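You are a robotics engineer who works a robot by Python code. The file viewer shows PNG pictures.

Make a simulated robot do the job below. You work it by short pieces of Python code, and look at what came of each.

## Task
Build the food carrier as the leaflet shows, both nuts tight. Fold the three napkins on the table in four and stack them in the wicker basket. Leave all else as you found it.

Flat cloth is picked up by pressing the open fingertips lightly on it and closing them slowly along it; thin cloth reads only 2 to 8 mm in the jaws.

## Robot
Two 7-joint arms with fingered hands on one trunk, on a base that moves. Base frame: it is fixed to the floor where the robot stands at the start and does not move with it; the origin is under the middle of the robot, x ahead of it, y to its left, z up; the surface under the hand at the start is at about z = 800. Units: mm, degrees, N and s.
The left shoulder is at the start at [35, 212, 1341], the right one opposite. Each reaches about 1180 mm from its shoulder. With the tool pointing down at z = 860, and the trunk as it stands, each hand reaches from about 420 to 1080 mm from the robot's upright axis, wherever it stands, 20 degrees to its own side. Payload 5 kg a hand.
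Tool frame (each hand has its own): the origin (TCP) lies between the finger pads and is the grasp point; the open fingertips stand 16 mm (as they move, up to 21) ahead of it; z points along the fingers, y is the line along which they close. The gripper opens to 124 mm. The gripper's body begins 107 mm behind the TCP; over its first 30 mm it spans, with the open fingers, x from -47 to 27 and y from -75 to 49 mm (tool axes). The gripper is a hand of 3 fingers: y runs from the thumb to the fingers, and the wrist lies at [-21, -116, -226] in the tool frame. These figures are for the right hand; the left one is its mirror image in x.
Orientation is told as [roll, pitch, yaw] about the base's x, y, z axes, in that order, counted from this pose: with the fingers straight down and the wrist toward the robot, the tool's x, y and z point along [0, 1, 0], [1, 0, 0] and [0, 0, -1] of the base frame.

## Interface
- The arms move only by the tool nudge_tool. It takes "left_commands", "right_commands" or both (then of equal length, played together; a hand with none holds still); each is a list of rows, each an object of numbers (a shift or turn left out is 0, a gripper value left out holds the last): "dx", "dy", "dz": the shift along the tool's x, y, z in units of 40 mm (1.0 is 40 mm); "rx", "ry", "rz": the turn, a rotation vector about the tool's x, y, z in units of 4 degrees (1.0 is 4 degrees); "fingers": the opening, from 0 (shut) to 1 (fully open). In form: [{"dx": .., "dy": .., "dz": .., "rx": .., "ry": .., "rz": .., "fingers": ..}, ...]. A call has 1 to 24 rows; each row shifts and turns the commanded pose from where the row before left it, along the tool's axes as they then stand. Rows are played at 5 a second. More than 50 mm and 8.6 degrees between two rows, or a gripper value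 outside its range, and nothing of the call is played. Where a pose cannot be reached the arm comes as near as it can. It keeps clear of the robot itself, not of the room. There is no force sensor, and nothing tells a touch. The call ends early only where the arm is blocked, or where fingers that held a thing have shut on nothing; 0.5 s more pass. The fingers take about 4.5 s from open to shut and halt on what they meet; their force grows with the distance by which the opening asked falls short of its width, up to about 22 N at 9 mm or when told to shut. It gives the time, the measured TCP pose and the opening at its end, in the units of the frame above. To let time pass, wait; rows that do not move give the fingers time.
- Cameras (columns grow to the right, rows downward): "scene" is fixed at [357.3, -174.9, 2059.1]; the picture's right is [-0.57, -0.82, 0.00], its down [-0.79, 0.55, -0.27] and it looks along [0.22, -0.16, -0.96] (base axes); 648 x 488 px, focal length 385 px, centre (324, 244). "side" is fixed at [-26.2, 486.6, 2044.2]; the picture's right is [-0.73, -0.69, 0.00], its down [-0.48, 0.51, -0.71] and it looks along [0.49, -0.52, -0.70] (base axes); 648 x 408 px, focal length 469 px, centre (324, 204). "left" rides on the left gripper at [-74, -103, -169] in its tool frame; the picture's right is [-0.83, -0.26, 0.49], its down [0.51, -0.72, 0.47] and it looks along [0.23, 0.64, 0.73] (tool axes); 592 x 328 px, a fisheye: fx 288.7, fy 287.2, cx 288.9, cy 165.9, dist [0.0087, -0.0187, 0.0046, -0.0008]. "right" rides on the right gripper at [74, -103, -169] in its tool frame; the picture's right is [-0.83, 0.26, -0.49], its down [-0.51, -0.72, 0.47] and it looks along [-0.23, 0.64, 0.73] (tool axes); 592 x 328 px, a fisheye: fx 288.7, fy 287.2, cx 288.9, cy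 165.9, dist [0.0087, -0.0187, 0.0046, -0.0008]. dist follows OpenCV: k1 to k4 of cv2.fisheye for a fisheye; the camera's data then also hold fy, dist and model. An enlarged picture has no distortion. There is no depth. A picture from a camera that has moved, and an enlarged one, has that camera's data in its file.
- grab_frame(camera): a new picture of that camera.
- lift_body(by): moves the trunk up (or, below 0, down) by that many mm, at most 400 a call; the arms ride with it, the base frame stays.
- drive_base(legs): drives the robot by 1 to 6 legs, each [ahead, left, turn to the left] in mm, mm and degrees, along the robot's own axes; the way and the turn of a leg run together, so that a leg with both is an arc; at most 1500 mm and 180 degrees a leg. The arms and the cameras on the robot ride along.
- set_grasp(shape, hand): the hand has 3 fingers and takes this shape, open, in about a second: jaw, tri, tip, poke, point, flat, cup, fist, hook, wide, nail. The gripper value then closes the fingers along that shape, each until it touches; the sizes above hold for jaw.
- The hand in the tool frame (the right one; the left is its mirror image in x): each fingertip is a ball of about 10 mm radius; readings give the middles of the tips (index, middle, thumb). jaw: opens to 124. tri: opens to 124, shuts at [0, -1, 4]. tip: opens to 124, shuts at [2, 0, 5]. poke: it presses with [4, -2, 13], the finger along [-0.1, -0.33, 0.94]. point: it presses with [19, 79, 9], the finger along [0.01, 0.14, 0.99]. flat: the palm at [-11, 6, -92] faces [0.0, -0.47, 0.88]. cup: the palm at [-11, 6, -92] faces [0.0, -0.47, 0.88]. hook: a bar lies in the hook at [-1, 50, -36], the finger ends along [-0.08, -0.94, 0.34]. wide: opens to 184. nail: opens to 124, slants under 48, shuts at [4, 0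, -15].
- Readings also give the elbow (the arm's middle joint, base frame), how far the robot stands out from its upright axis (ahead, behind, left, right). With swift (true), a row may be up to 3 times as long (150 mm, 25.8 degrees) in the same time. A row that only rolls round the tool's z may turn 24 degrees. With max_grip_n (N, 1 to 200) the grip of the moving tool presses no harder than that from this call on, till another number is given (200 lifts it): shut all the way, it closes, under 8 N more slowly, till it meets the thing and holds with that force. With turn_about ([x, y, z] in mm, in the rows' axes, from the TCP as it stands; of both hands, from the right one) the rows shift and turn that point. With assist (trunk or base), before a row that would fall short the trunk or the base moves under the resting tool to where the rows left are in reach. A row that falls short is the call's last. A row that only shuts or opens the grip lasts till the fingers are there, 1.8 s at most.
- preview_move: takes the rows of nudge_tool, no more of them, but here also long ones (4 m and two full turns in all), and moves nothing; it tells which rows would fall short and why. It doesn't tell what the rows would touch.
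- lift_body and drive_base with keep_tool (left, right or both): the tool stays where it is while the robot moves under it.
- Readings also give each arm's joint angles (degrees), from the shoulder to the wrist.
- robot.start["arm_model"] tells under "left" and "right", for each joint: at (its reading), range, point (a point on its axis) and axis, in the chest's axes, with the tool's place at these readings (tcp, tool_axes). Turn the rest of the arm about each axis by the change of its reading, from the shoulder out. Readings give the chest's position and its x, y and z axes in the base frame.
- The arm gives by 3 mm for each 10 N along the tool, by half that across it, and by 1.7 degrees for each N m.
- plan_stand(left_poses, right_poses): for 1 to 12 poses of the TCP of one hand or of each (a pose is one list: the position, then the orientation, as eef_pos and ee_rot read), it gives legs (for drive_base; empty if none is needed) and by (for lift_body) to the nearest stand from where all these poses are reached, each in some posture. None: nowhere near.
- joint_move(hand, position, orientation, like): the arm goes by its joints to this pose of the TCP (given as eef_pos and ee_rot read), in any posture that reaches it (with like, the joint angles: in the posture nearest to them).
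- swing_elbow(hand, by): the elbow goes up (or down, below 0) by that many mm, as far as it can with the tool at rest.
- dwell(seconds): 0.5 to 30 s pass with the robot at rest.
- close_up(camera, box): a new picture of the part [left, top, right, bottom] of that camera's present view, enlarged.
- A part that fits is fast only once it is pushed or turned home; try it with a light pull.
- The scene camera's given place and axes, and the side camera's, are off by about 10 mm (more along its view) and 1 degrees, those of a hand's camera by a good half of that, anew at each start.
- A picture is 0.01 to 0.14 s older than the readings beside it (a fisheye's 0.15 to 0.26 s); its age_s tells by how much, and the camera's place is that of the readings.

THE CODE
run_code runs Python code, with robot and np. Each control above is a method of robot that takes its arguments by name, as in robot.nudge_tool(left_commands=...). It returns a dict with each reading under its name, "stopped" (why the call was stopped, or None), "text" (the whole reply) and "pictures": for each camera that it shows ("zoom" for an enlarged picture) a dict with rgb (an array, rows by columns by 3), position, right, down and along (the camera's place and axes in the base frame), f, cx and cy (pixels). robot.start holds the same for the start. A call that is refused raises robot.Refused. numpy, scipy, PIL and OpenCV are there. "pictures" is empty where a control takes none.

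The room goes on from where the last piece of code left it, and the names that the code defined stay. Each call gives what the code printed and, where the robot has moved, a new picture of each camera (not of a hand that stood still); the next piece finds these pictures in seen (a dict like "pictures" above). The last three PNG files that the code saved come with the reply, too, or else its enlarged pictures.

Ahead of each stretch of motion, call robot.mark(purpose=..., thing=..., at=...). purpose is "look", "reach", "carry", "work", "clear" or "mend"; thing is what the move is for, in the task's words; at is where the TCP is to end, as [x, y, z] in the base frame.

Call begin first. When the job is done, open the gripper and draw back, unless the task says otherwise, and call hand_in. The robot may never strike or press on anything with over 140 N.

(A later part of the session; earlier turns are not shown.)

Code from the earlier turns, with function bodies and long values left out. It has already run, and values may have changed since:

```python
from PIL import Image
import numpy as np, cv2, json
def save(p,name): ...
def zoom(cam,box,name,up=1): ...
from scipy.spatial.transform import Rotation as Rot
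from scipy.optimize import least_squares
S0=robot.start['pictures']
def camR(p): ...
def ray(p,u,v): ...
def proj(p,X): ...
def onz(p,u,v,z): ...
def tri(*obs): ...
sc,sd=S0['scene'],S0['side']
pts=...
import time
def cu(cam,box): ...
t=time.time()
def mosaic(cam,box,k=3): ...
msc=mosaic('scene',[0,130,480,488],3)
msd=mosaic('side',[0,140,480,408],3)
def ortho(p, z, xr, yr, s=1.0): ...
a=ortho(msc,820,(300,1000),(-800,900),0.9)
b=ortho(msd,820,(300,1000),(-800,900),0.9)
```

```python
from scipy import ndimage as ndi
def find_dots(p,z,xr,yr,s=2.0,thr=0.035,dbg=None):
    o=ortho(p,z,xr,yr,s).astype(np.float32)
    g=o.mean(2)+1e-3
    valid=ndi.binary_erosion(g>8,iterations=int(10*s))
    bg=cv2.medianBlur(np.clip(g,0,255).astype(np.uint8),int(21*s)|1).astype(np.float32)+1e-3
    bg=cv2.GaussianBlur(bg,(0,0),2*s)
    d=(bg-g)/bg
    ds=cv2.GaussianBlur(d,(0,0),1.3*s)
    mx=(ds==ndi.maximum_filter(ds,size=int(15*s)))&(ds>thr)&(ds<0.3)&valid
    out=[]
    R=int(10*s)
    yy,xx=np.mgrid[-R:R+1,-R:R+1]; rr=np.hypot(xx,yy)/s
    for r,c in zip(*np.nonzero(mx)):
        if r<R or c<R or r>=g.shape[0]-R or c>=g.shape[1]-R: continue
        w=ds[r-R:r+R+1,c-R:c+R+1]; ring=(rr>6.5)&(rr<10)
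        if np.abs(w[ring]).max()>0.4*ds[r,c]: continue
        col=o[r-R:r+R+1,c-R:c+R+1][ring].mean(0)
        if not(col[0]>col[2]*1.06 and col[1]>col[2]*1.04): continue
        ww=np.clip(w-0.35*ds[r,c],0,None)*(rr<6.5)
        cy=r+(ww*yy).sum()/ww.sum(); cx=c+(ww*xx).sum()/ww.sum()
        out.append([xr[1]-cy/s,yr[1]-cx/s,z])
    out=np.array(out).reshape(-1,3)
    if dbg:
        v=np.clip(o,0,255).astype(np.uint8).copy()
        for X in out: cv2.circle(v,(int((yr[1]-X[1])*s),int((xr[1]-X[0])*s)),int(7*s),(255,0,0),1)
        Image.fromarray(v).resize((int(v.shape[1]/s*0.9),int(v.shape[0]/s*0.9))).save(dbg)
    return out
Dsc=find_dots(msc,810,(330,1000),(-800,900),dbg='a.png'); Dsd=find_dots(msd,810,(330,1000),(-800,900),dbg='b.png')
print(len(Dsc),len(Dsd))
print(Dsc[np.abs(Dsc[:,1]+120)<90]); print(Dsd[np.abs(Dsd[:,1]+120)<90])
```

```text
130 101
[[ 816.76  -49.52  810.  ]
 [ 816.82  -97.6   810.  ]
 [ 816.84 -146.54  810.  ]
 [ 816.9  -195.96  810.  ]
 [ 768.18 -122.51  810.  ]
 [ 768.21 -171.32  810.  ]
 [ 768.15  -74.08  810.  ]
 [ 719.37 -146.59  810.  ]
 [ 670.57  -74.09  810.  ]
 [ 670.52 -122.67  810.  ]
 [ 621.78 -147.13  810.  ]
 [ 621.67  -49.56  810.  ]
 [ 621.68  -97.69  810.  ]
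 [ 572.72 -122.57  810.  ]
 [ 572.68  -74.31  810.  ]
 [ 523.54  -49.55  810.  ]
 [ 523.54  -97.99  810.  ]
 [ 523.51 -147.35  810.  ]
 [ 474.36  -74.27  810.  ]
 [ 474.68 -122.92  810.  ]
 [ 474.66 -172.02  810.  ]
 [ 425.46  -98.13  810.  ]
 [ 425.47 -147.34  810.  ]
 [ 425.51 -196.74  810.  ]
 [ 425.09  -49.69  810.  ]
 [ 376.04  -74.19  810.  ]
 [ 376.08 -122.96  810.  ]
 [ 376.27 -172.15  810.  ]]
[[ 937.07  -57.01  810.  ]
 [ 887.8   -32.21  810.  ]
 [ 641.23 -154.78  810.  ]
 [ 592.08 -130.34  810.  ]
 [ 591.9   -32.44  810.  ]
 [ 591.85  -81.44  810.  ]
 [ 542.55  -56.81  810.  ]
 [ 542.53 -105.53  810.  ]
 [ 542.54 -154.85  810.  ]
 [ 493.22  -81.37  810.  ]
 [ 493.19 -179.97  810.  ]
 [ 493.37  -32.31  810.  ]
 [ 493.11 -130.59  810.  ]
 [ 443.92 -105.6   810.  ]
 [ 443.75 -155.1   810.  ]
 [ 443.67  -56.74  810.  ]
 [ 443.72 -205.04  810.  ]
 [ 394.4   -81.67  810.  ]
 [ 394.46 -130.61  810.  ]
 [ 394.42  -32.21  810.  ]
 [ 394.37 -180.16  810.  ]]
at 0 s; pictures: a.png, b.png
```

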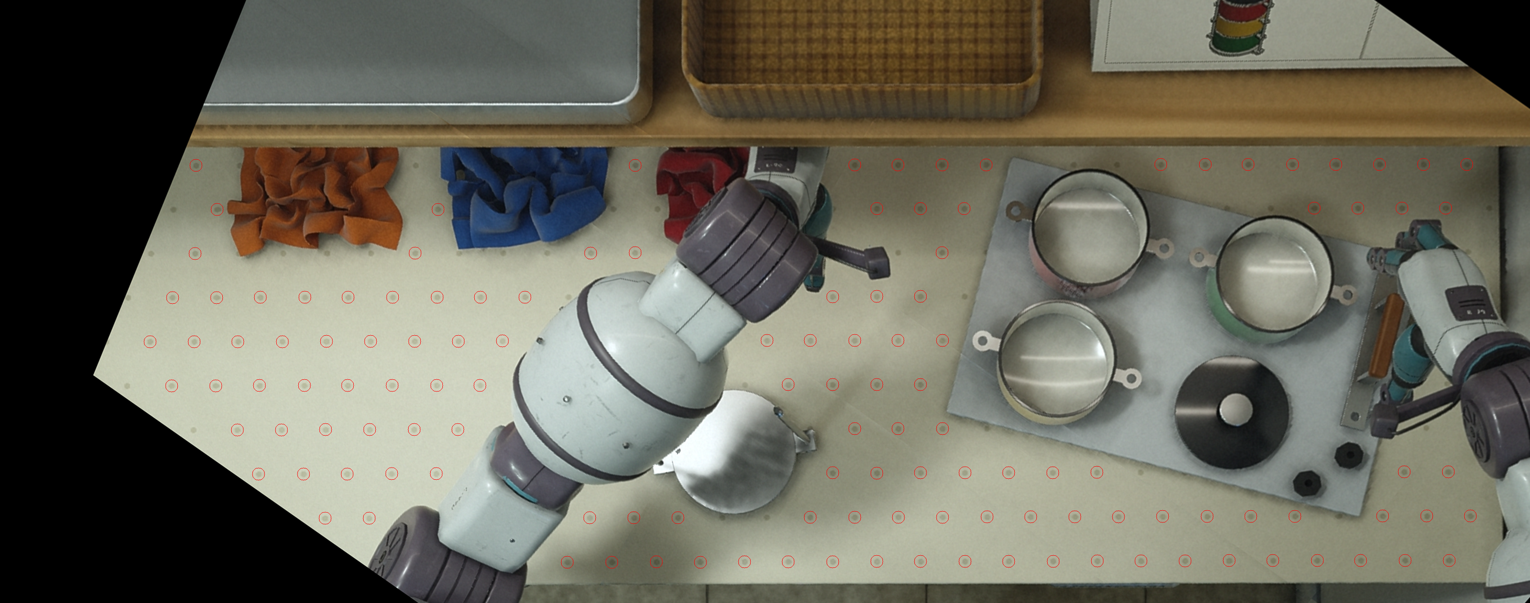

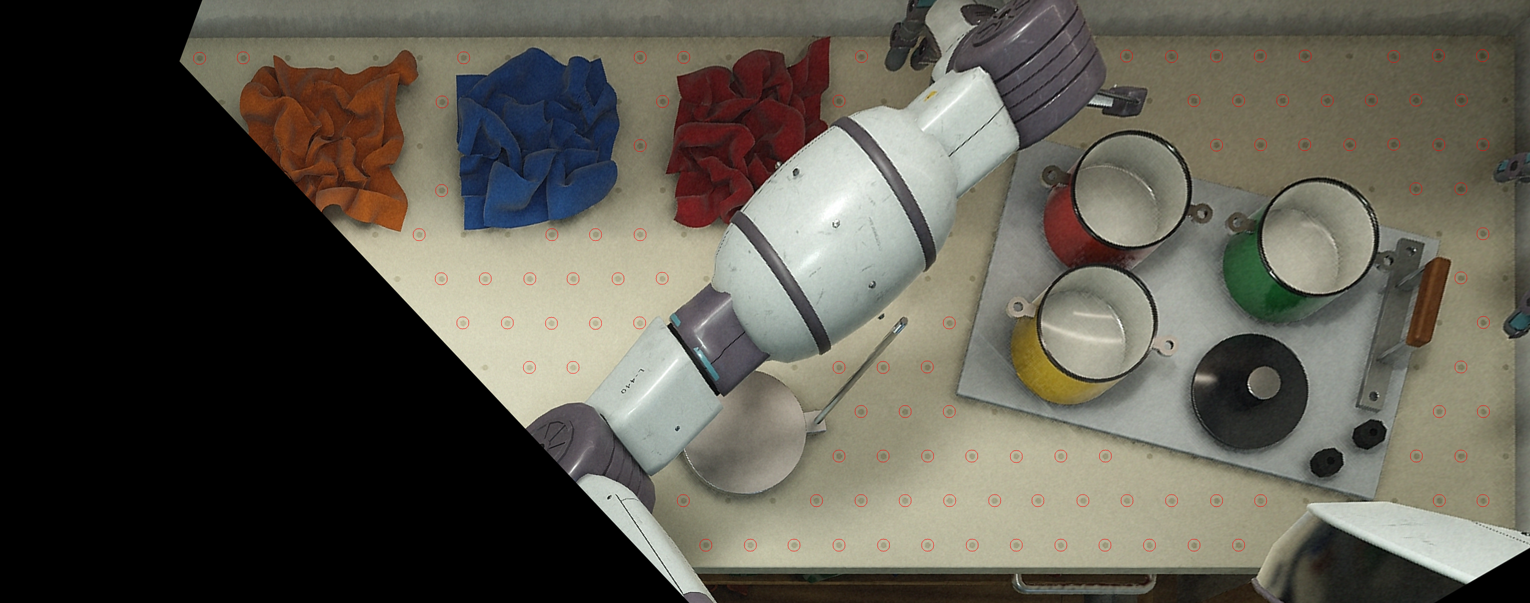

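```python
zl=[cu('left',b) for b in ([300,130,500,328],[380,20,580,200])]
zr=[cu('right',b) for b in ([0,0,200,150],[150,30,350,230],[0,180,150,328])]
for z in zl+zr: print({a:b for a,b in z.items() if a!='rgb'},z['rgb'].shape)
Image.fromarray(np.vstack([np.hstack([zl[0]['rgb'],zl[1]['rgb']]),np.hstack([zr[0]['rgb'],zr[1]['rgb']])])).save('c.png')
DL=find_dots(S0['left'],805,(450,1000),(-400,300),dbg='a.png');DR=find_dots(S0['right'],805,(350,1000),(-800,100),dbg='b.png')
print(DL,DR)
```

```text
{'position': array([ 645.6, -101.9, 1143.3]), 'right': array([-0.26, -0.83, -0.49]), 'down': array([-0.73,  0.5 , -0.47]), 'along': array([ 0.64,  0.23, -0.73]), 'f': 582.2, 'cx': -22.7, 'cy': 103.7, 'age_s': 0.182} (592, 592, 3)
{'position': array([ 645.6, -101.9, 1143.3]), 'right': array([-0.26, -0.83, -0.49]), 'down': array([-0.73,  0.5 , -0.47]), 'along': array([ 0.64,  0.23, -0.73]), 'f': 253.4, 'cx': 48.3, 'cy': 543.3, 'age_s': 0.182} (592, 592, 3)
{'position': array([ 506.6, -508. , 1178.7]), 'right': array([ 0.26, -0.83,  0.5 ]), 'down': array([-0.72, -0.51, -0.48]), 'along': array([ 0.65, -0.23, -0.73]), 'f': 283.6, 'cx': 608.1, 'cy': 608.1, 'age_s': 0.231} (592, 592, 3)
{'position': array([ 506.6, -508. , 1178.7]), 'right': array([ 0.26, -0.83,  0.5 ]), 'down': array([-0.72, -0.51, -0.48]), 'along': array([ 0.65, -0.23, -0.73]), 'f': 733.7, 'cx': 419.7, 'cy': 411.1, 'age_s': 0.231} (592, 592, 3)
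{'position': array([ 506.6, -508. , 1178.7]), 'right': array([ 0.26, -0.83,  0.5 ]), 'down': array([-0.72, -0.51, -0.48]), 'along': array([ 0.65, -0.23, -0.73]), 'f': 283.1, 'cx': 606.9, 'cy': -15.2, 'age_s': 0.231} (592, 592, 3)
[[ 947.27 -206.71  805.  ]
 [ 898.71  -83.44  805.  ]
 [ 898.26 -132.35  805.  ]
 [ 898.14 -230.88  805.  ]
 [ 898.31 -379.65  805.  ]
 [ 897.98 -181.59  805.  ]
 [ 897.82 -280.6   805.  ]
 [ 848.78 -157.13  805.  ]
 [ 848.65 -206.88  805.  ]
 [ 848.64  -58.62  805.  ]
 [ 848.76 -106.83  805.  ]
 [ 799.38  -83.36  805.  ]
 [ 799.35 -131.98  805.  ]
 [ 799.15 -181.81  805.  ]
 [ 798.95  -33.66  805.  ]
 [ 749.17   -8.48  805.  ]
 [ 749.65  -58.06  805.  ]
 [ 749.47 -106.54  805.  ]
 [ 749.42 -156.41  805.  ]
 [ 700.33  -33.18  805.  ]
 [ 699.89  -83.01  805.  ]
 [ 699.97 -131.74  805.  ]
 [ 650.45 -156.15  805.  ]
 [ 649.92 -106.45  805.  ]] [[ 961.59 -501.56  805.  ]
 [ 960.18 -601.94  805.  ]
 [ 919.19  -72.94  805.  ]
 [ 915.47 -224.56  805.  ]
 [ 913.57 -375.93  805.  ]
 [ 912.34 -426.11  805.  ]
 [ 911.   -476.39  805.  ]
 [ 911.22 -526.06  805.  ]
 [ 909.71 -576.81  805.  ]
 [ 866.55 -149.3   805.  ]
 [ 861.84 -400.62  805.  ]
 [ 860.94 -450.7   805.  ]
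 [ 860.38 -500.    805.  ]
 [ 859.6  -550.24  805.  ]
 [ 858.77 -599.73  805.  ]
 [ 816.17  -74.25  805.  ]
 [ 815.39 -124.73  805.  ]
 [ 806.27 -623.79  805.  ]
 [ 806.14 -673.6   805.  ]
 [ 765.47  -49.64  805.  ]
 [ 764.76  -99.95  805.  ]
 [ 713.97  -75.71  805.  ]
 [ 713.67 -125.19  805.  ]
 [ 510.94 -326.09  805.  ]
 [ 461.3  -350.01  805.  ]
 [ 460.8  -399.56  805.  ]]
at 0 s; pictures: c.png, a.png, b.png
```

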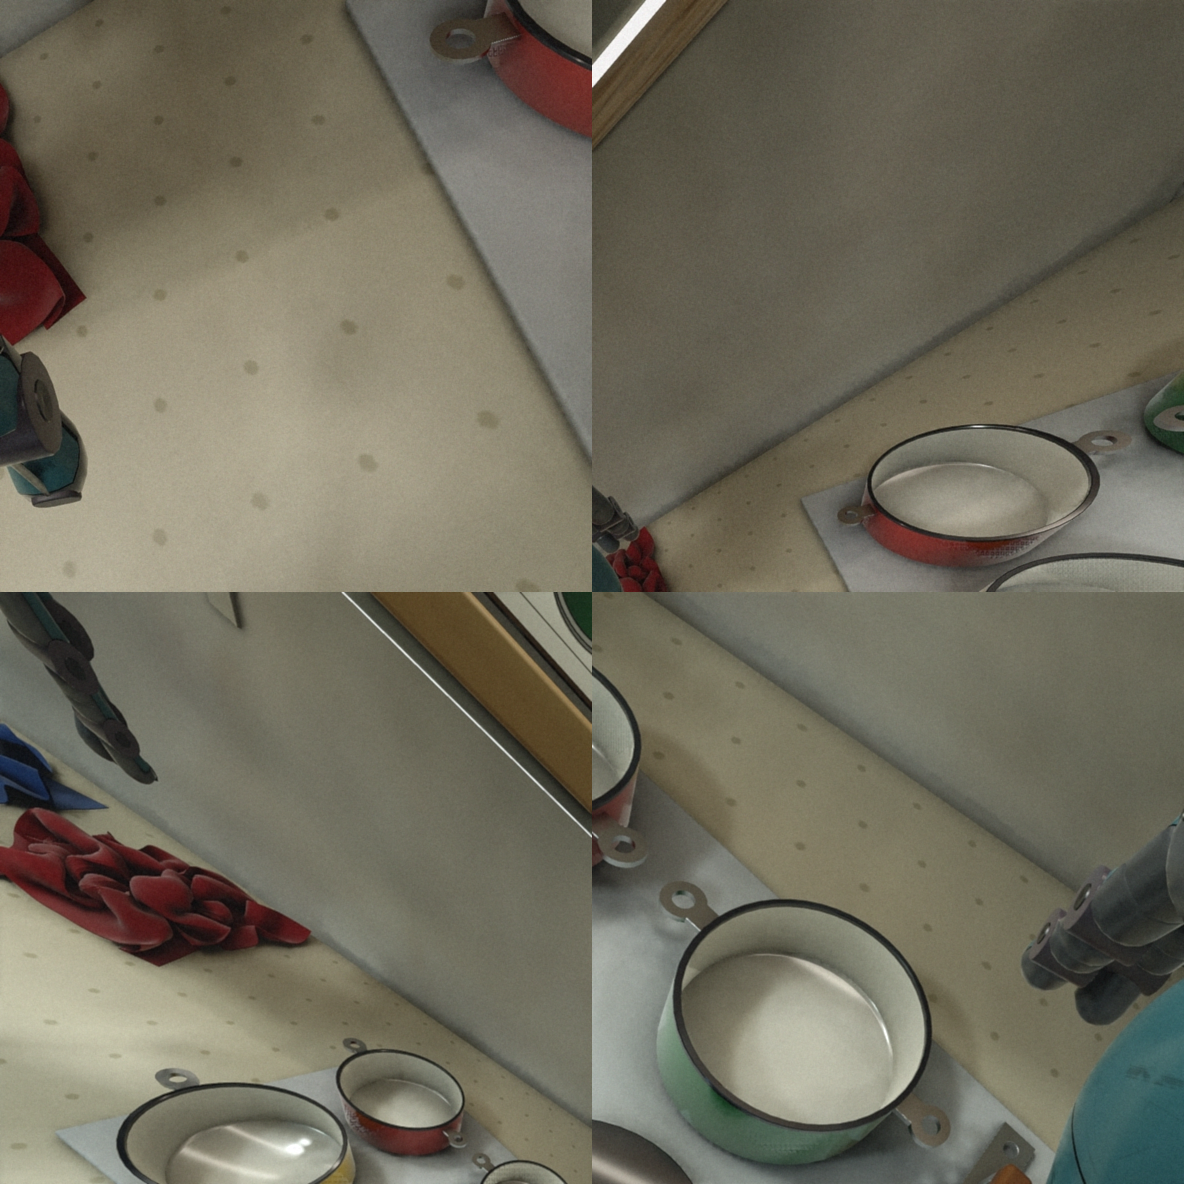

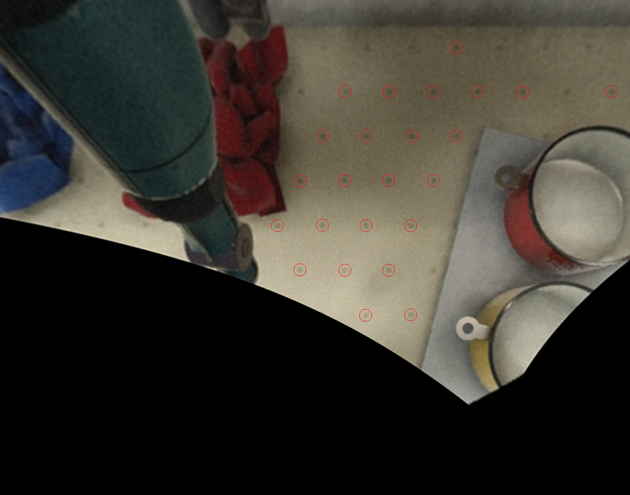

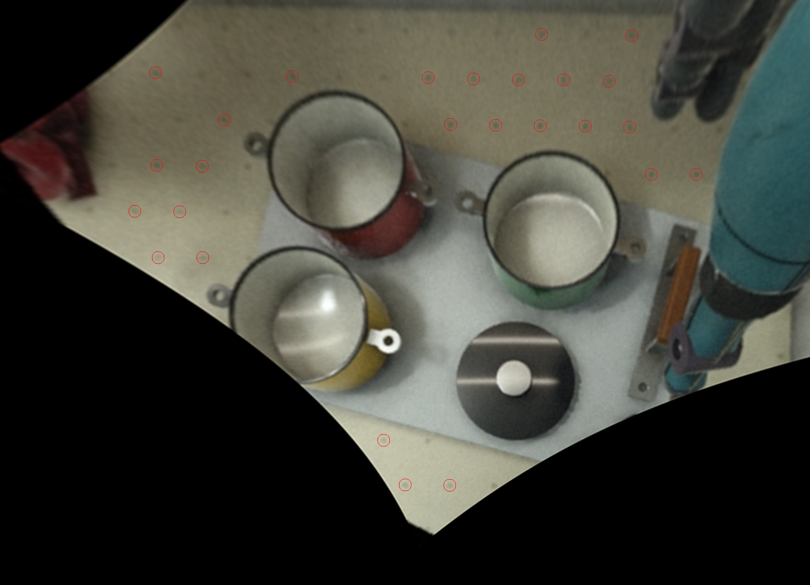

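```python
def adj(p,x):
    q=dict(p); R=Rot.from_rotvec(np.radians(x[3:6])).as_matrix()@camR(p)
    q['position']=np.array(p['position'])+x[:3]; q['right'],q['down'],q['along']=R.T; return q
def lat(L,ij):
    x0,y0,z0,ang,pt=L; a=np.radians(ang)
    u=ij[:,0]*pt; v=(ij[:,1]+0.5*(ij[:,0]%2))*pt
    return np.c_[x0+u*np.cos(a)-v*np.sin(a),y0+u*np.sin(a)+v*np.cos(a),np.full(len(ij),z0)]
def assign(D,x0,y0,pt):
    i=np.round((D[:,0]-x0)/pt); j=np.round((D[:,1]-y0)/pt-0.5*(i%2)); return np.c_[i,j].astype(int)
obs=[]
for p,D,ini,sp,sr in [(msc,Dsc,(376,-74,48.9),8,0.7),(msd,Dsd,(394.4,-81.6,49.3),8,0.7),(S0['left'],DL,(402.5,-82,49.5),4,0.45),(S0['right'],DR,(411,-76,50.2),4,0.45)]:
    obs.append((p,proj(p,D),assign(D,*ini),sp,sr))
def res(x,prior=True):
    L=x[:5]; r=[]
    for k,(p,uv,ij,sp,sr) in enumerate(obs):
        xx=x[5+6*k:11+6*k]; q=adj(p,xx)
        r.append((proj(q,lat(L,ij))-uv).ravel()/0.4)
        if prior: r+= [xx[:3]/sp,xx[3:]/sr]
    return np.concatenate(r)
s=least_squares(res,np.r_[400,-80,805,0,49.5,np.zeros(24)],loss='soft_l1')
print(s.x[:5]); print(s.x[5:].reshape(4,6)); print(np.std(res(s.x,False))*0.4)
print(np.sqrt(np.diag(np.linalg.inv(s.jac.T@s.jac)))[:5])
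```

```text
[401.27 -80.1  802.63  -0.09  49.38]
[[10.52 -5.24  2.8  -0.08 -0.61 -0.16]
 [ 8.08  0.93  0.49  0.15  0.14 -0.05]
 [-0.98  1.22 -1.73  0.11  0.28  0.05]
 [-2.4  -0.3   0.82 -0.37  1.25  0.52]]
0.48554738274034026
[3.42 2.87 4.12 0.27 0.27]
at 0 s; pictures: none, as the robot has not moved
```

```python
LAT=s.x[:5].copy(); ZT=LAT[2]
COR={'scene':s.x[5:11].copy(),'side':s.x[11:17].copy()}
def fx(cam,p): return adj(p,COR[cam])
def cuf(cam,box): return fx(cam,cu(cam,box))
SC=fx('scene',sc); SD=fx('side',sd); MSC=fx('scene',msc); MSD=fx('side',msd)
for k,(a,b) in pts.items(): print(k,*tri((SC,*a),(SD,*b)))
def look3(cam,X,size,base=None):
    # enlarged picture round a 3D point, size in mm
    p={'scene':SC,'side':SD}[cam]; uv=proj(p,X)[0]; d=(np.array(X)-p['position'])@camR(p)[:,2]
    h=size/2*p['f']/d; H,W=p['rgb'].shape[:2]
    return cuf(cam,[max(0,uv[0]-h),max(0,uv[1]-h),min(W,uv[0]+h),min(H,uv[1]+h)])
def grid_ortho(p,z,xr,yr,s,step=10,lab=None):
    o=ortho(p,z,xr,yr,s).copy()
    ov=o.copy()
    lab=lab or step*2
    for x in np.arange(np.ceil(xr[0]/step)*step,xr[1],step):
        r=int(round((xr[1]-x)*s)); cv2.line(ov,(0,r),(o.shape[1],r),(0,255,255),1)
    for y in np.arange(np.ceil(yr[0]/step)*step,yr[1],step):
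        c=int(round((yr[1]-y)*s)); cv2.line(ov,(c,0),(c,o.shape[0]),(0,255,255),1)
    o=cv2.addWeighted(o,0.8,ov,0.2,0)
    for x in np.arange(np.ceil(xr[0]/lab)*lab,xr[1],lab):
        cv2.putText(o,str(int(x)),(2,int((xr[1]-x)*s)+4),0,0.42,(255,0,255),1,cv2.LINE_AA)
    for y in np.arange(np.ceil(yr[0]/lab)*lab,yr[1],lab):
        cv2.putText(o,str(int(y)),(int((yr[1]-y)*s)-14,12),0,0.42,(255,0,255),1,cv2.LINE_AA)
    return o
G1=look3('scene',[690,-520,850],200); G2=look3('side',[690,-520,850],200)
def show(ps,name,up=1.5):
    ims=[p['rgb'] if isinstance(p,dict) else p for p in ps]
    H=max(i.shape[0] for i in ims)
    im=np.hstack([np.pad(i,((0,H-i.shape[0]),(0,0),(0,0))) for i in ims])
    if up!=1: im=cv2.resize(im,None,fx=up,fy=up,interpolation=cv2.INTER_CUBIC)
    Image.fromarray(im).save(name)
show([G1],'a.png',2); show([G2],'b.png',2)
```

```text
matcorner near-left [ 567.29 -168.92  797.82] [3.8, 3.8]
mat far right? [ 454.23 -590.35  837.36] [2.6, 2.6]
lid knob [ 564.52 -474.86  836.52] [1.2, 1.2]
nut1 [ 515.32 -601.04  826.36] [1.7, 1.7]
nut2 [ 484.55 -557.19  821.07] [2.1, 2.1]
rodR top [ 535.19   -4.83 1007.24] [3.6, 3.6]
basket corner FL [ 742.91   10.4  1220.1 ] [0.6, 0.6]
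basket FR [ 745.74 -234.08 1216.81] [0.2, 0.2]
leaflet BL [ 776.36 -282.49 1186.45] [1.8, 1.8]
leaflet BR [ 780.81 -696.54 1183.19] [2.2, 2.2]
shelf corner [ 724.95 -780.99 1177.35] [0.4, 0.4]
at 0 s; pictures: a.png, b.png
```

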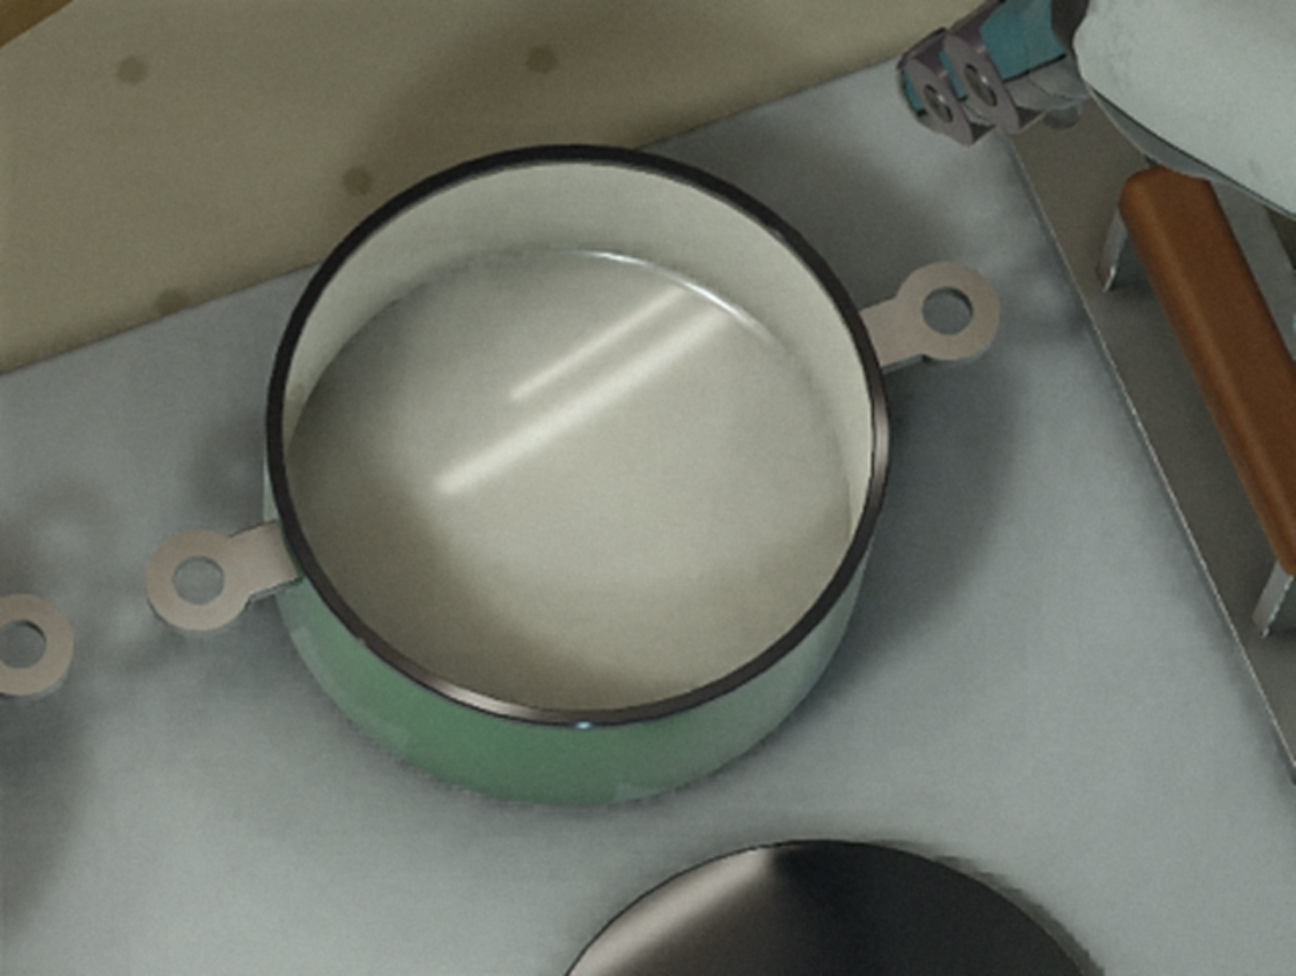

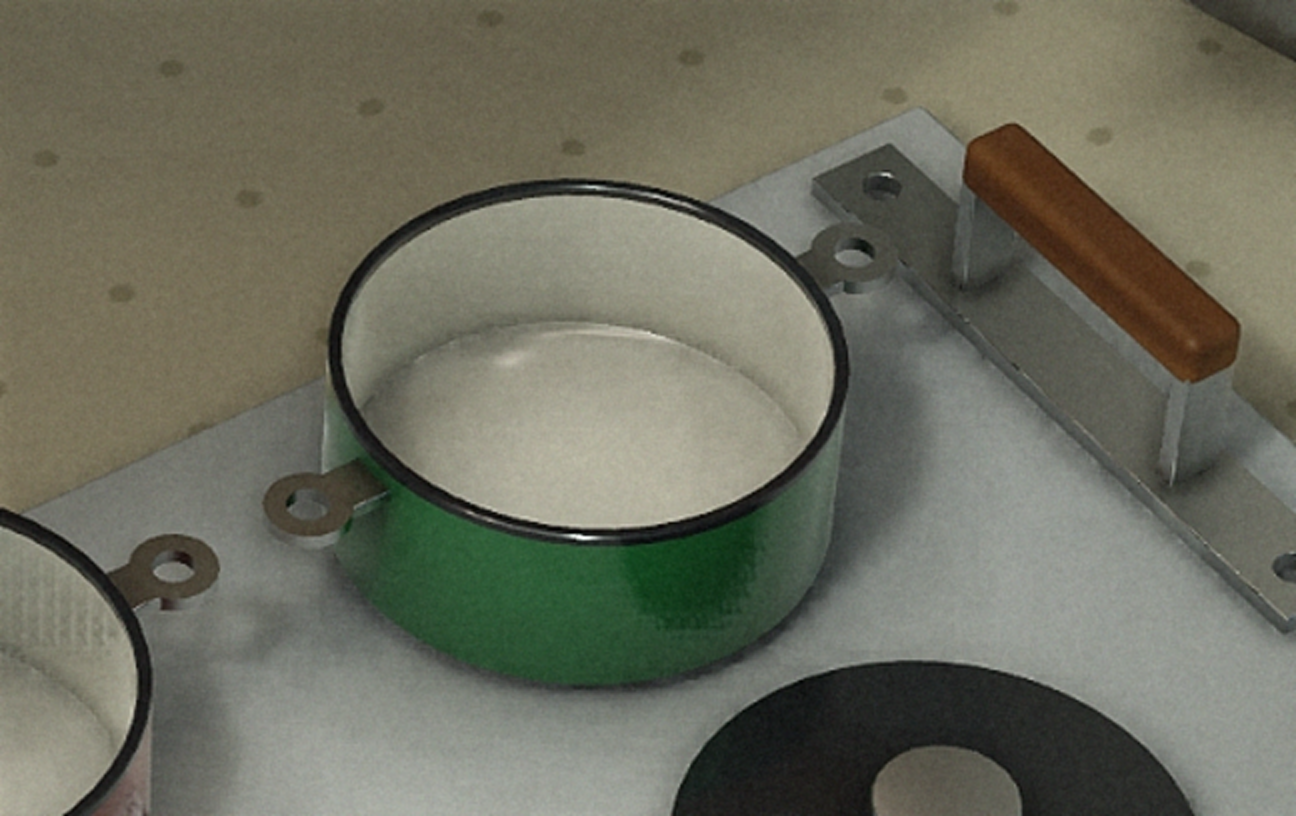

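```python
def h(p,u,v,up=2): return (p,(u+0.5)/up-0.5,(v+0.5)/up-0.5)
gL,e1=tri(h(G1,198,580),h(G2,306,503)); gR,e2=tri(h(G1,947,310),h(G2,853,251))
print(gL,e1,gR,e2,np.linalg.norm(gL-gR),(gL+gR)/2,np.degrees(np.arctan2(*(gL-gR)[[1,0]])))
# rim circle fit
def fit_circle(obs,c0,r0):
    def f(x):
        r=[]
        for p,u,v in obs:
            X=onz(p,u,v,x[2]); r.append(np.hypot(X[0]-x[0],X[1]-x[1])-x[3])
        return r
    s=least_squares(f,np.r_[c0,r0]); return s.x,np.round(s.fun,1)
print(fit_circle([h(G1,*a) for a in [(580,144),(266,430),(890,430),(585,728),(356,228),(800,640)]]+[h(G2,*a) for a in [(575,179),(329,345),(849,370),(590,545)]],[690,-510,860],60))
print('hole dia',np.linalg.norm(onz(*h(G1,173,580),gL[2])-onz(*h(G1,224,580),gL[2])),'ear dia',np.linalg.norm(onz(*h(G1,146,580),gL[2])-onz(*h(G1,250,580),gL[2])))
Y1=look3('scene',[690,-290,850],330); Y2=look3('side',[690,-290,850],300)
show([Y1],'a.png',2); show([Y2],'b.png',2)
```

```text
[ 724.7  -431.44  858.18] [0.0, 0.0] [ 683.4  -590.84  858.96] [0.4, 0.4] 164.66276153516762 [ 704.05 -511.14  858.57] 75.47580243868398
(array([ 704.46, -512.  ,  863.71,   63.53]), array([-0.2,  0.1, -0.4, -0. , -0.1, -1. ,  0.8, -0.8,  0.5,  1. ]))
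hole dia 10.342273775445989 ear dia 21.090144910689258
at 0 s; pictures: a.png, b.png
```

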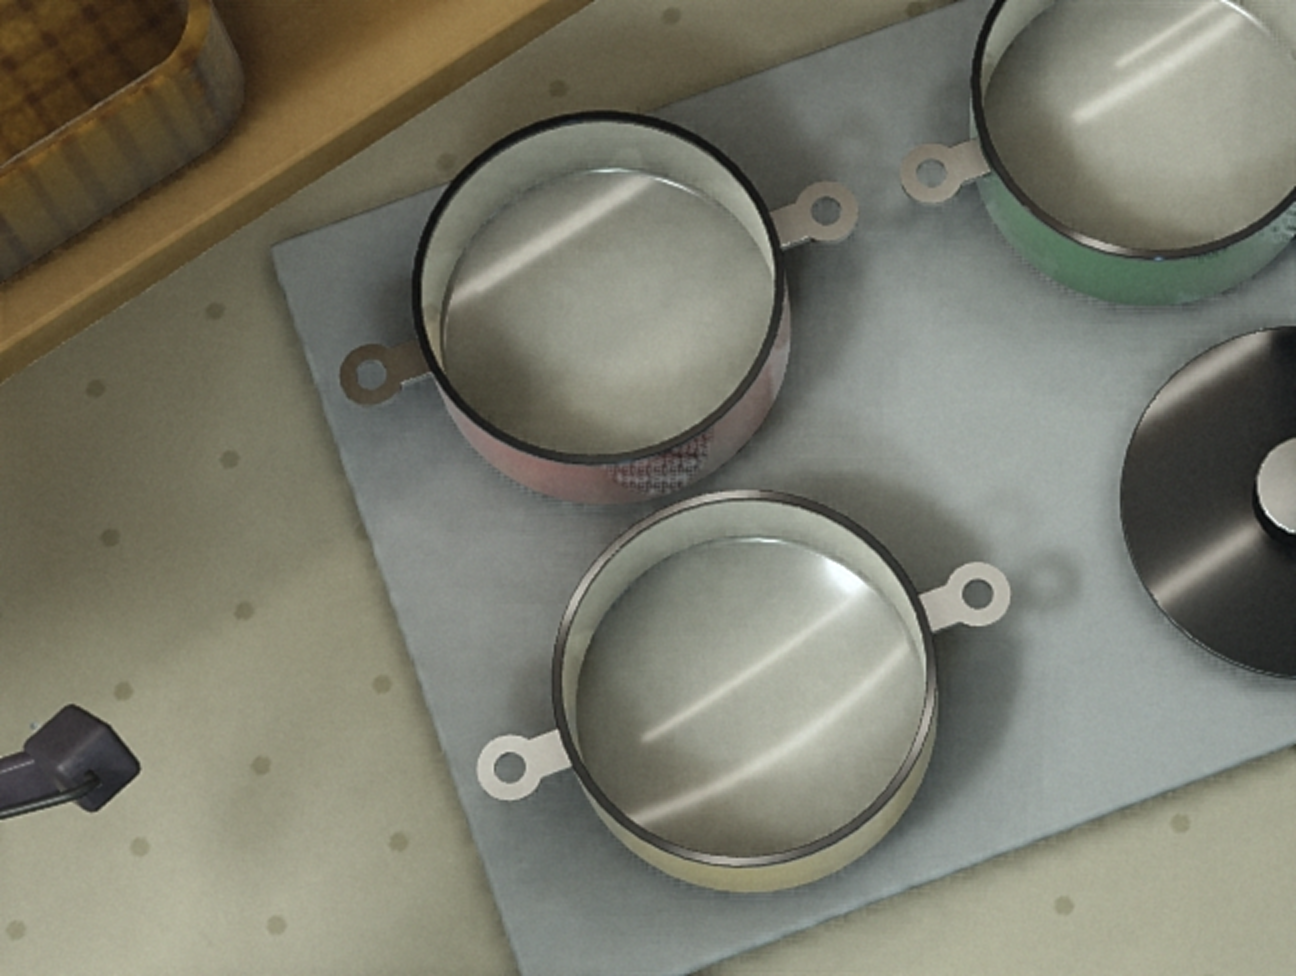

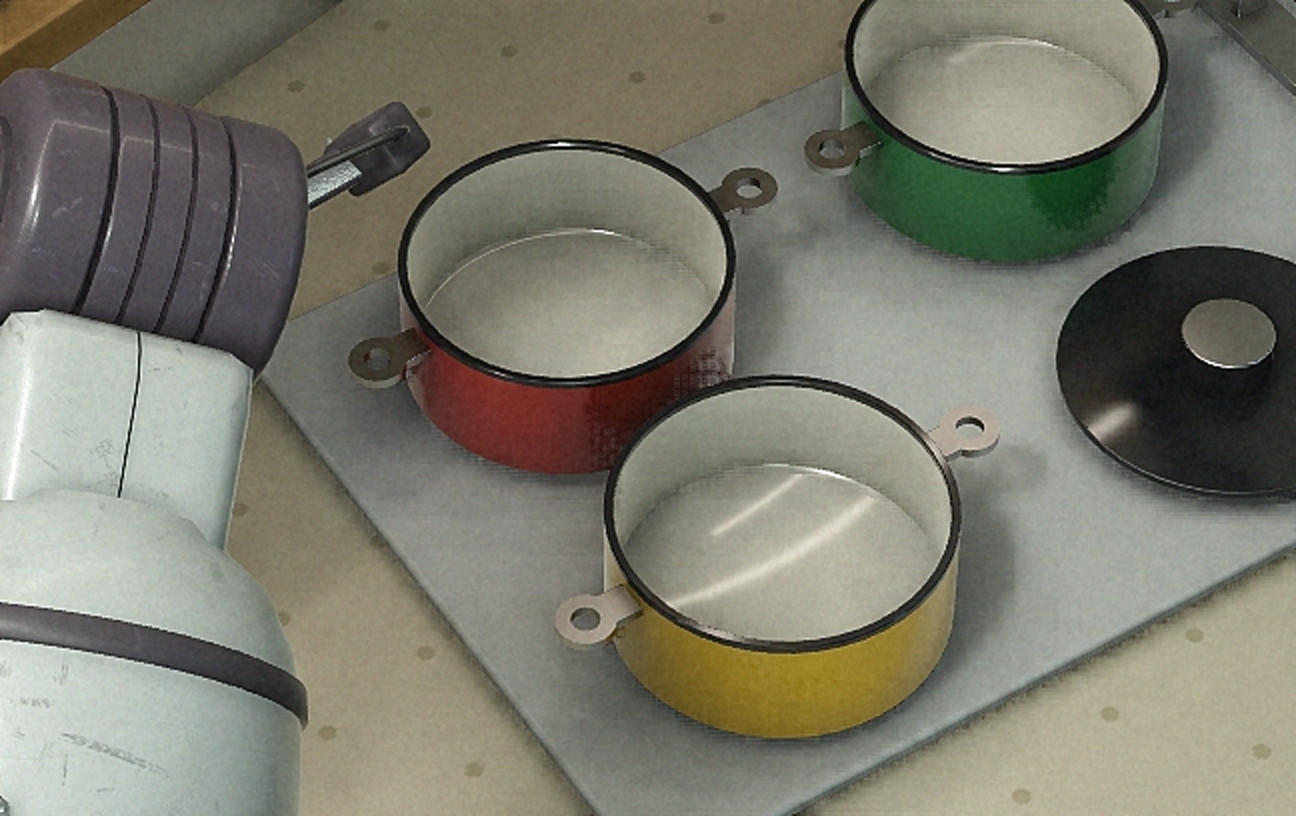

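```python
def pair(a,b,n):
    (A,e1),(B,e2)=a,b
    print(n,A,e1,B,e2,'len',round(np.linalg.norm(A-B),1),'mid',(A+B)/2,'yaw',round(np.degrees(np.arctan2(*(A-B)[[1,0]]))-90,2)); return A,B
rL,rR=pair(tri(h(Y1,371,374),h(Y2,377,359)),tri(h(Y1,826,211),h(Y2,749,188)),'red')
yL,yR=pair(tri(h(Y1,509,767),h(Y2,585,618)),tri(h(Y1,978,594),h(Y2,970,427)),'yellow')
F1=look3('scene',[515,60,900],230); F2=look3('side',[515,40,900],260)
show([F1],'a.png',2); show([F2],'b.png',2)
N1=look3('scene',[540,-560,820],230); N2=look3('side',[540,-560,820],200)
show([N1,N2],'c.png',1.5)
```

```text
red [ 775.93 -234.84  856.61] [0.0, 0.0] [ 734.5  -394.33  857.13] [0.2, 0.2] len 164.8 mid [ 755.22 -314.59  856.87] yaw -14.56
yellow [ 635.86 -198.64  857.42] [0.0, 0.0] [ 594.33 -358.48  857.78] [0.1, 0.1] len 165.2 mid [ 615.09 -278.56  857.6 ] yaw -14.56
at 0 s; pictures: a.png, b.png, c.png
```

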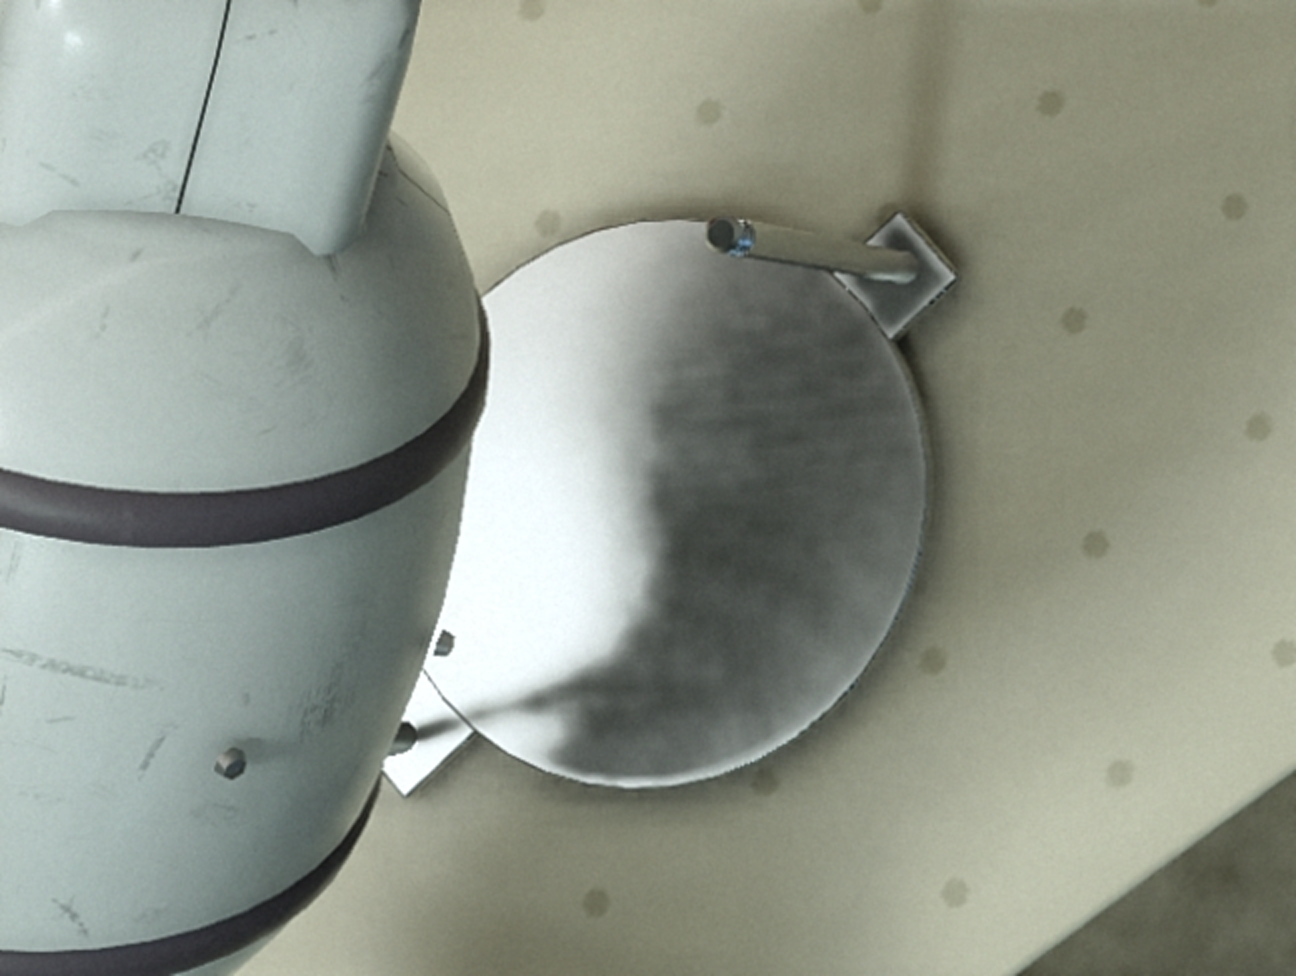

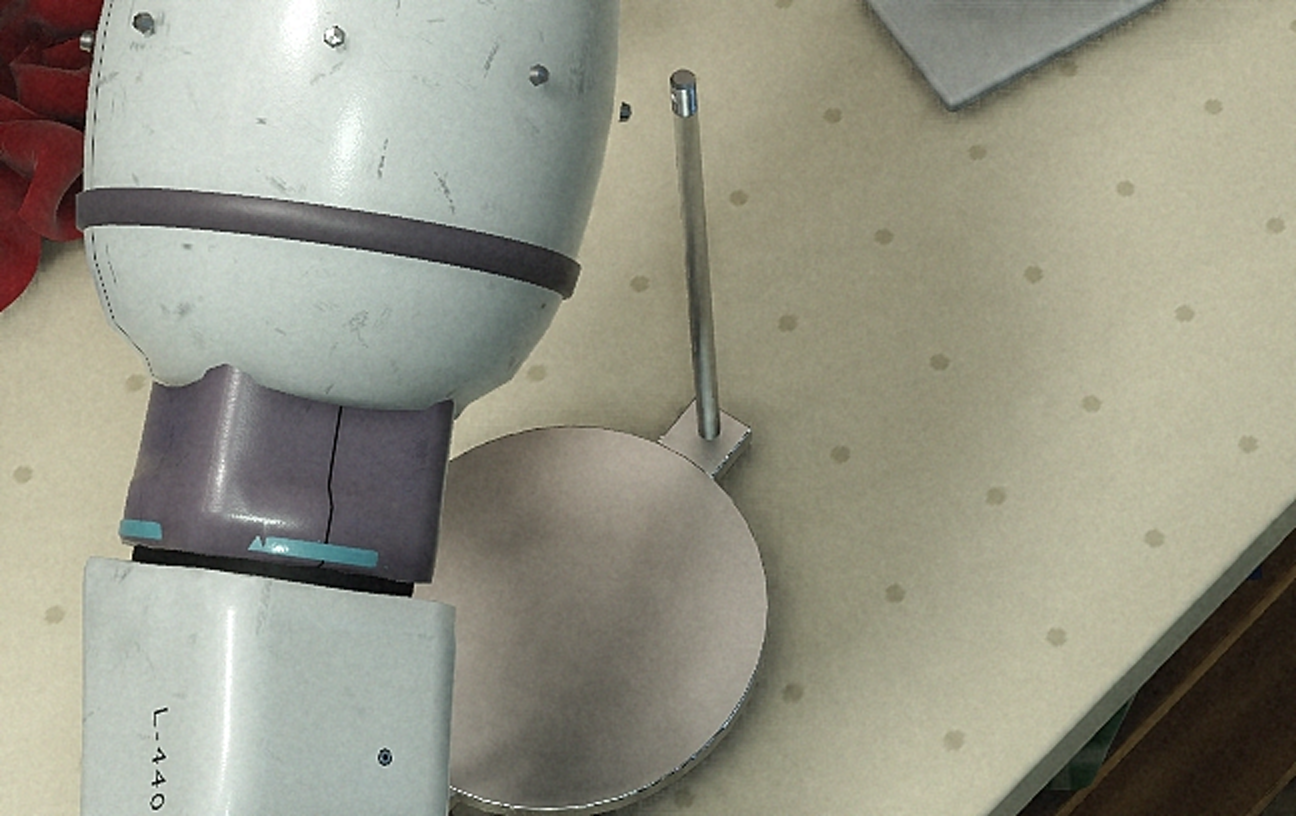

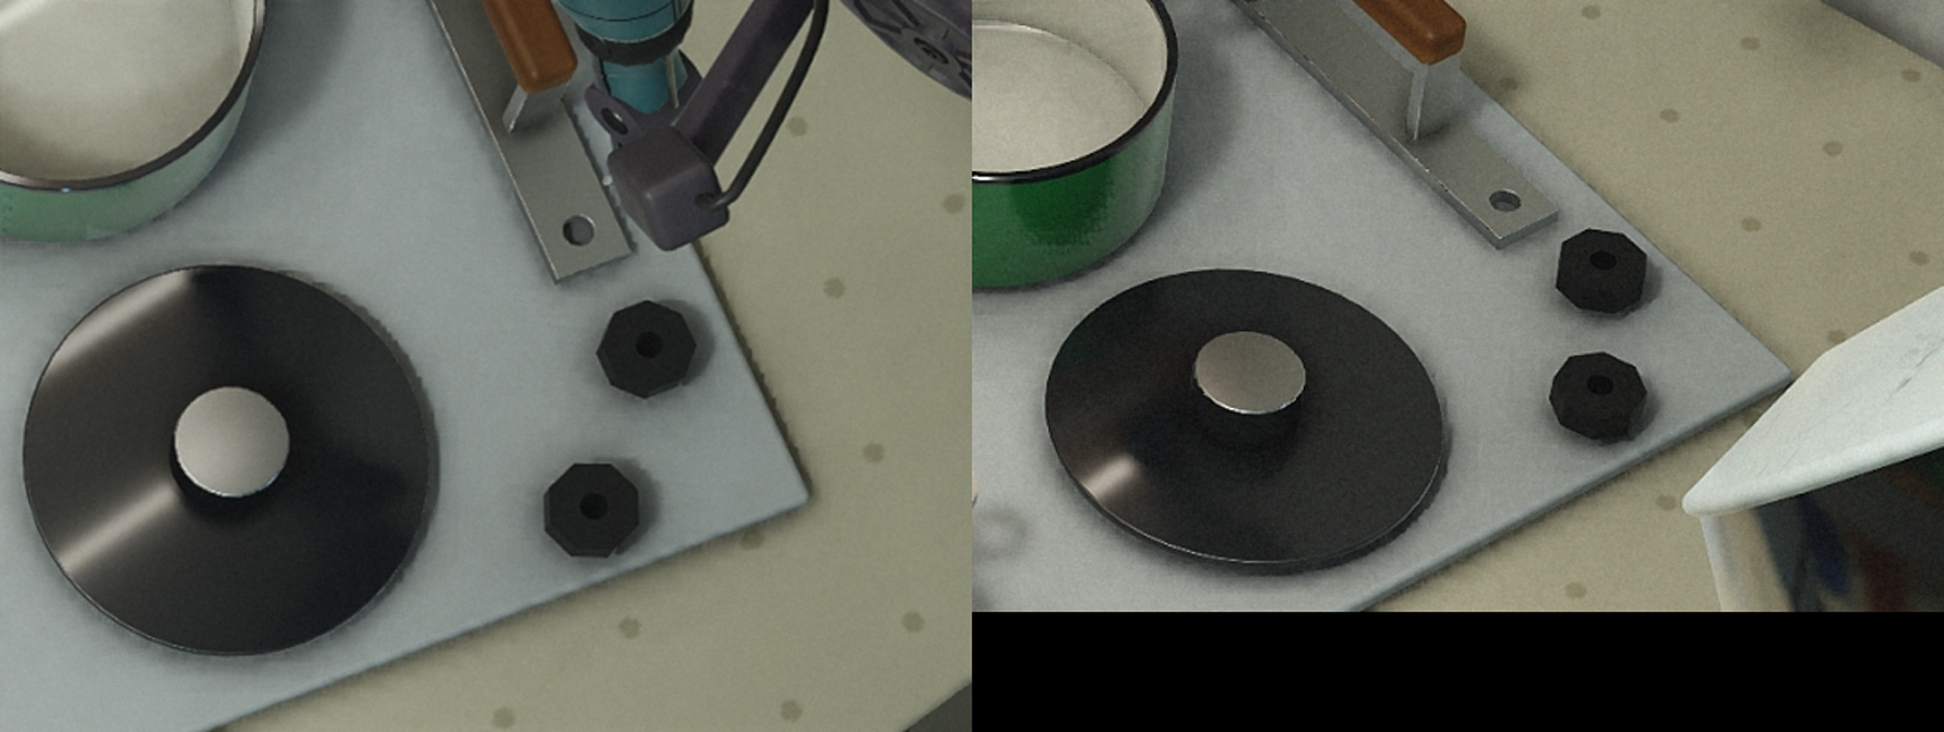

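```python
top,e=tri(h(F1,722,235),h(F2,683,77)); print('rod top',top,e)
bot,e=tri(h(F1,902,266),h(F2,709,432)); print('rod foot',bot,e)
c,e=tri(h(F1,956,277),h(F2,751,429)); print('tab corner',c,e)
botL=onz(*h(F1,402,738),c[2]); botR=onz(*h(F1,902,266),c[2]); print(botL,botR,np.linalg.norm(botL-botR),np.degrees(np.arctan2(*(botL-botR)[[1,0]]))-90)
print('rod dia',np.linalg.norm(onz(*h(F1,722,217),top[2])-onz(*h(F1,722,253),top[2])))
H1=lambda u,v:h(N1,u,v,1.5); H2=lambda u,v:h(N2,u-972,v,1.5)
print('knob',*tri(H1(232,441),H2(1250,372)),np.linalg.norm(onz(*H1(175,441),838)-onz(*H1(290,441),838)))
print('lid',fit_circle([H1(*a) for a in [(24,455),(225,264),(429,460),(225,655)]]+[H2(*a) for a in [(1045,405),(1240,269),(1442,425),(1250,562)]],[560,-470,815],60))
print('nutA',*tri(H1(649,344),H2(1603,260)));print('nutB',*tri(H1(593,506),H2(1600,385)))
print('nut w',np.linalg.norm(onz(*H1(544,508),820)-onz(*H1(640,508),820)),'hole',np.linalg.norm(onz(*H1(580,506),820)-onz(*H1(606,506),820)))
hN,e=tri(H1(578,230),H2(1505,200)); print('bar hole near',hN,e)
print('bar corners',*tri(H1(556,278),H2(1501,240)),*tri(H1(631,253),H2(1558,212)))
hF=onz(*h(G2,882,183),hN[2]); print('bar hole far',hF,np.linalg.norm(hF-hN),np.degrees(np.arctan2(*(hF-hN)[[1,0]])))
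print('mat corner',*tri(H1(807,494),H2(1789,371)))
print('grip near-left top corner',*tri(H1(530,80),H2(1428,47)))
print('post foot',*tri(H1(512,133),H2(1416,139)))
zoom('scene',[350,60,470,170],'a.png',1.5); zoom('side',[330,0,450,130],'b.png',1.5)
```

```text
rod top [ 536.66   -3.43 1013.74] [0.5, 0.5]
rod foot [535.69  -3.18 809.39] [0.1, 0.1]
tab corner [525.24 -13.25 810.97] [0.0, 0.0]
[510.66 159.88 810.97] [535.55  -3.36 810.97] 165.12864725221652 8.669029586443017
rod dia 7.549555360068601
knob [ 563.64 -475.9   837.67] [0.3, 0.3] 35.45570792528459
lid (array([ 563.74, -475.82,  818.85,   63.31]), array([ 0.1,  0. , -0. , -0. ,  0. , -0.1,  0.1, -0.1]))
nutA [ 515.27 -604.46  825.75] [0.4, 0.4]
nutB [ 484.2  -557.63  825.82] [0.4, 0.4]
nut w 29.86450899509404 hole 8.089419479482562
bar hole near [ 558.85 -612.57  817.33] [0.5, 0.5]
bar corners [ 550.2  -597.78  815.5 ] [0.9, 0.9] [ 543.59 -622.27  815.01] [0.3, 0.3]
bar hole far [ 718.13 -654.63  817.33] 164.73699539755822 -14.791982896683212
mat corner [ 450.18 -620.48  807.77] [0.3, 0.3]
grip near-left top corner [ 599.63 -616.37  858.86] [0.5, 0.5]
post foot [ 596.91 -615.07  818.22] [0.1, 0.1]
at 0 s; pictures: a.png, b.png
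```

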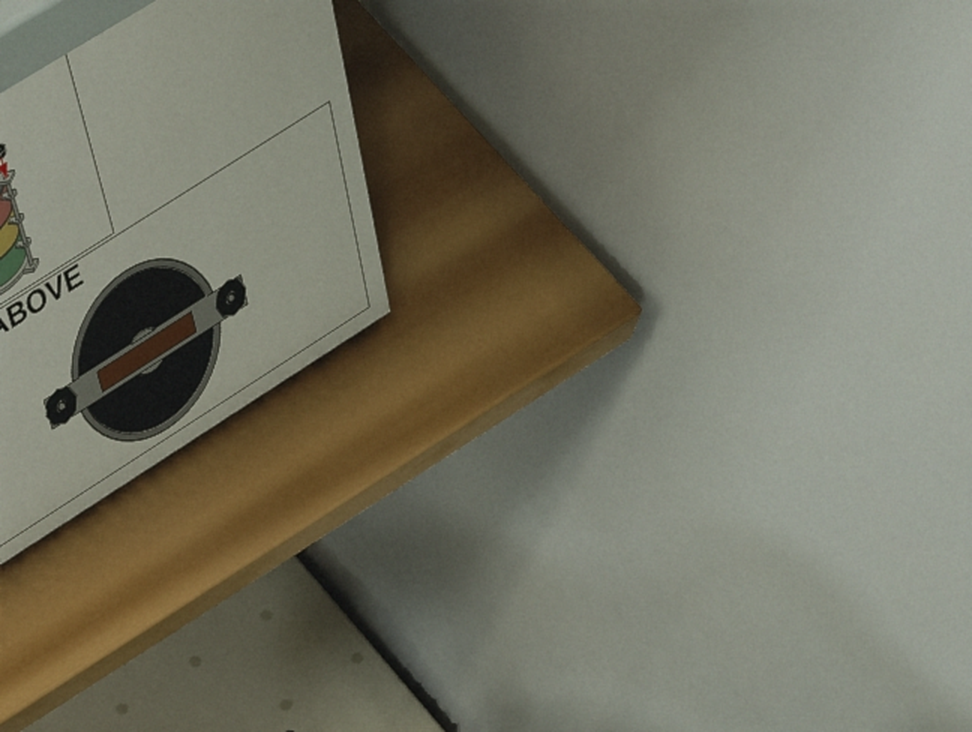

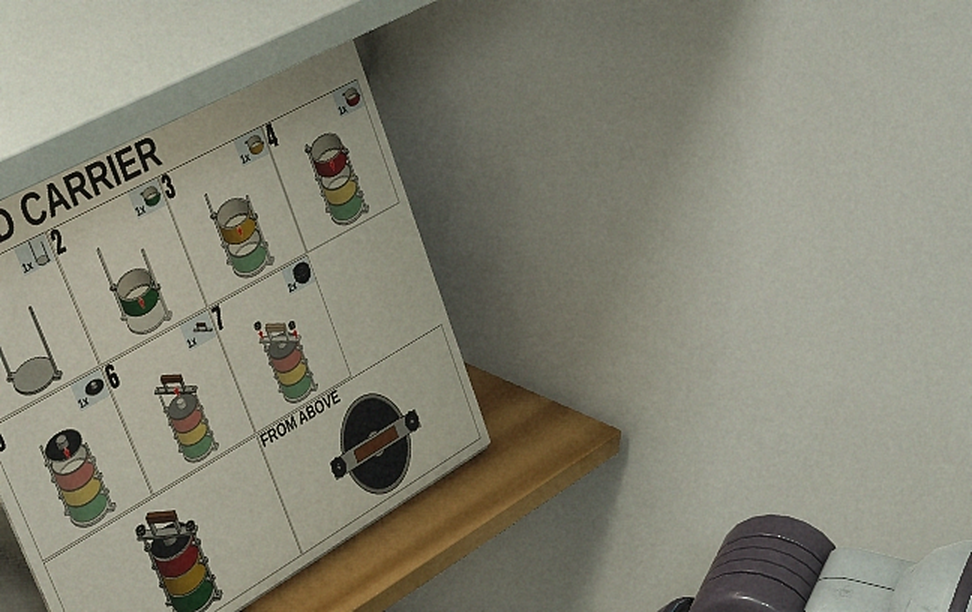

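```python
A=cuf('scene',[350,60,470,170]); B=cuf('side',[330,0,450,130])
print('shelf top corner',*tri(h(A,640,309,1.5),h(B,620,432,1.5)),'bottom',*tri(h(A,630,330,1.5),h(B,617,452,1.5)))
def edge_xz(o1,o2):
    (p1,u1,v1),(p2,u2,v2)=o1,o2
    a,d=ray(p1,u1,v1); b,e=ray(p2,u2,v2)
    t=np.linalg.solve(np.c_[d[[0,2]],-e[[0,2]]],(b-a)[[0,2]]); return (a+t[0]*d)
K1=cuf('scene',[90,130,270,290]); K2=cuf('side',[160,60,320,220])
show([K1],'a.png',2); show([K2],'b.png',2)
```

```text
shelf top corner [ 725.43 -782.57 1177.63] [0.4, 0.4] bottom [ 727.76 -786.3  1158.11] [0.7, 0.7]
at 0 s; pictures: a.png, b.png
```

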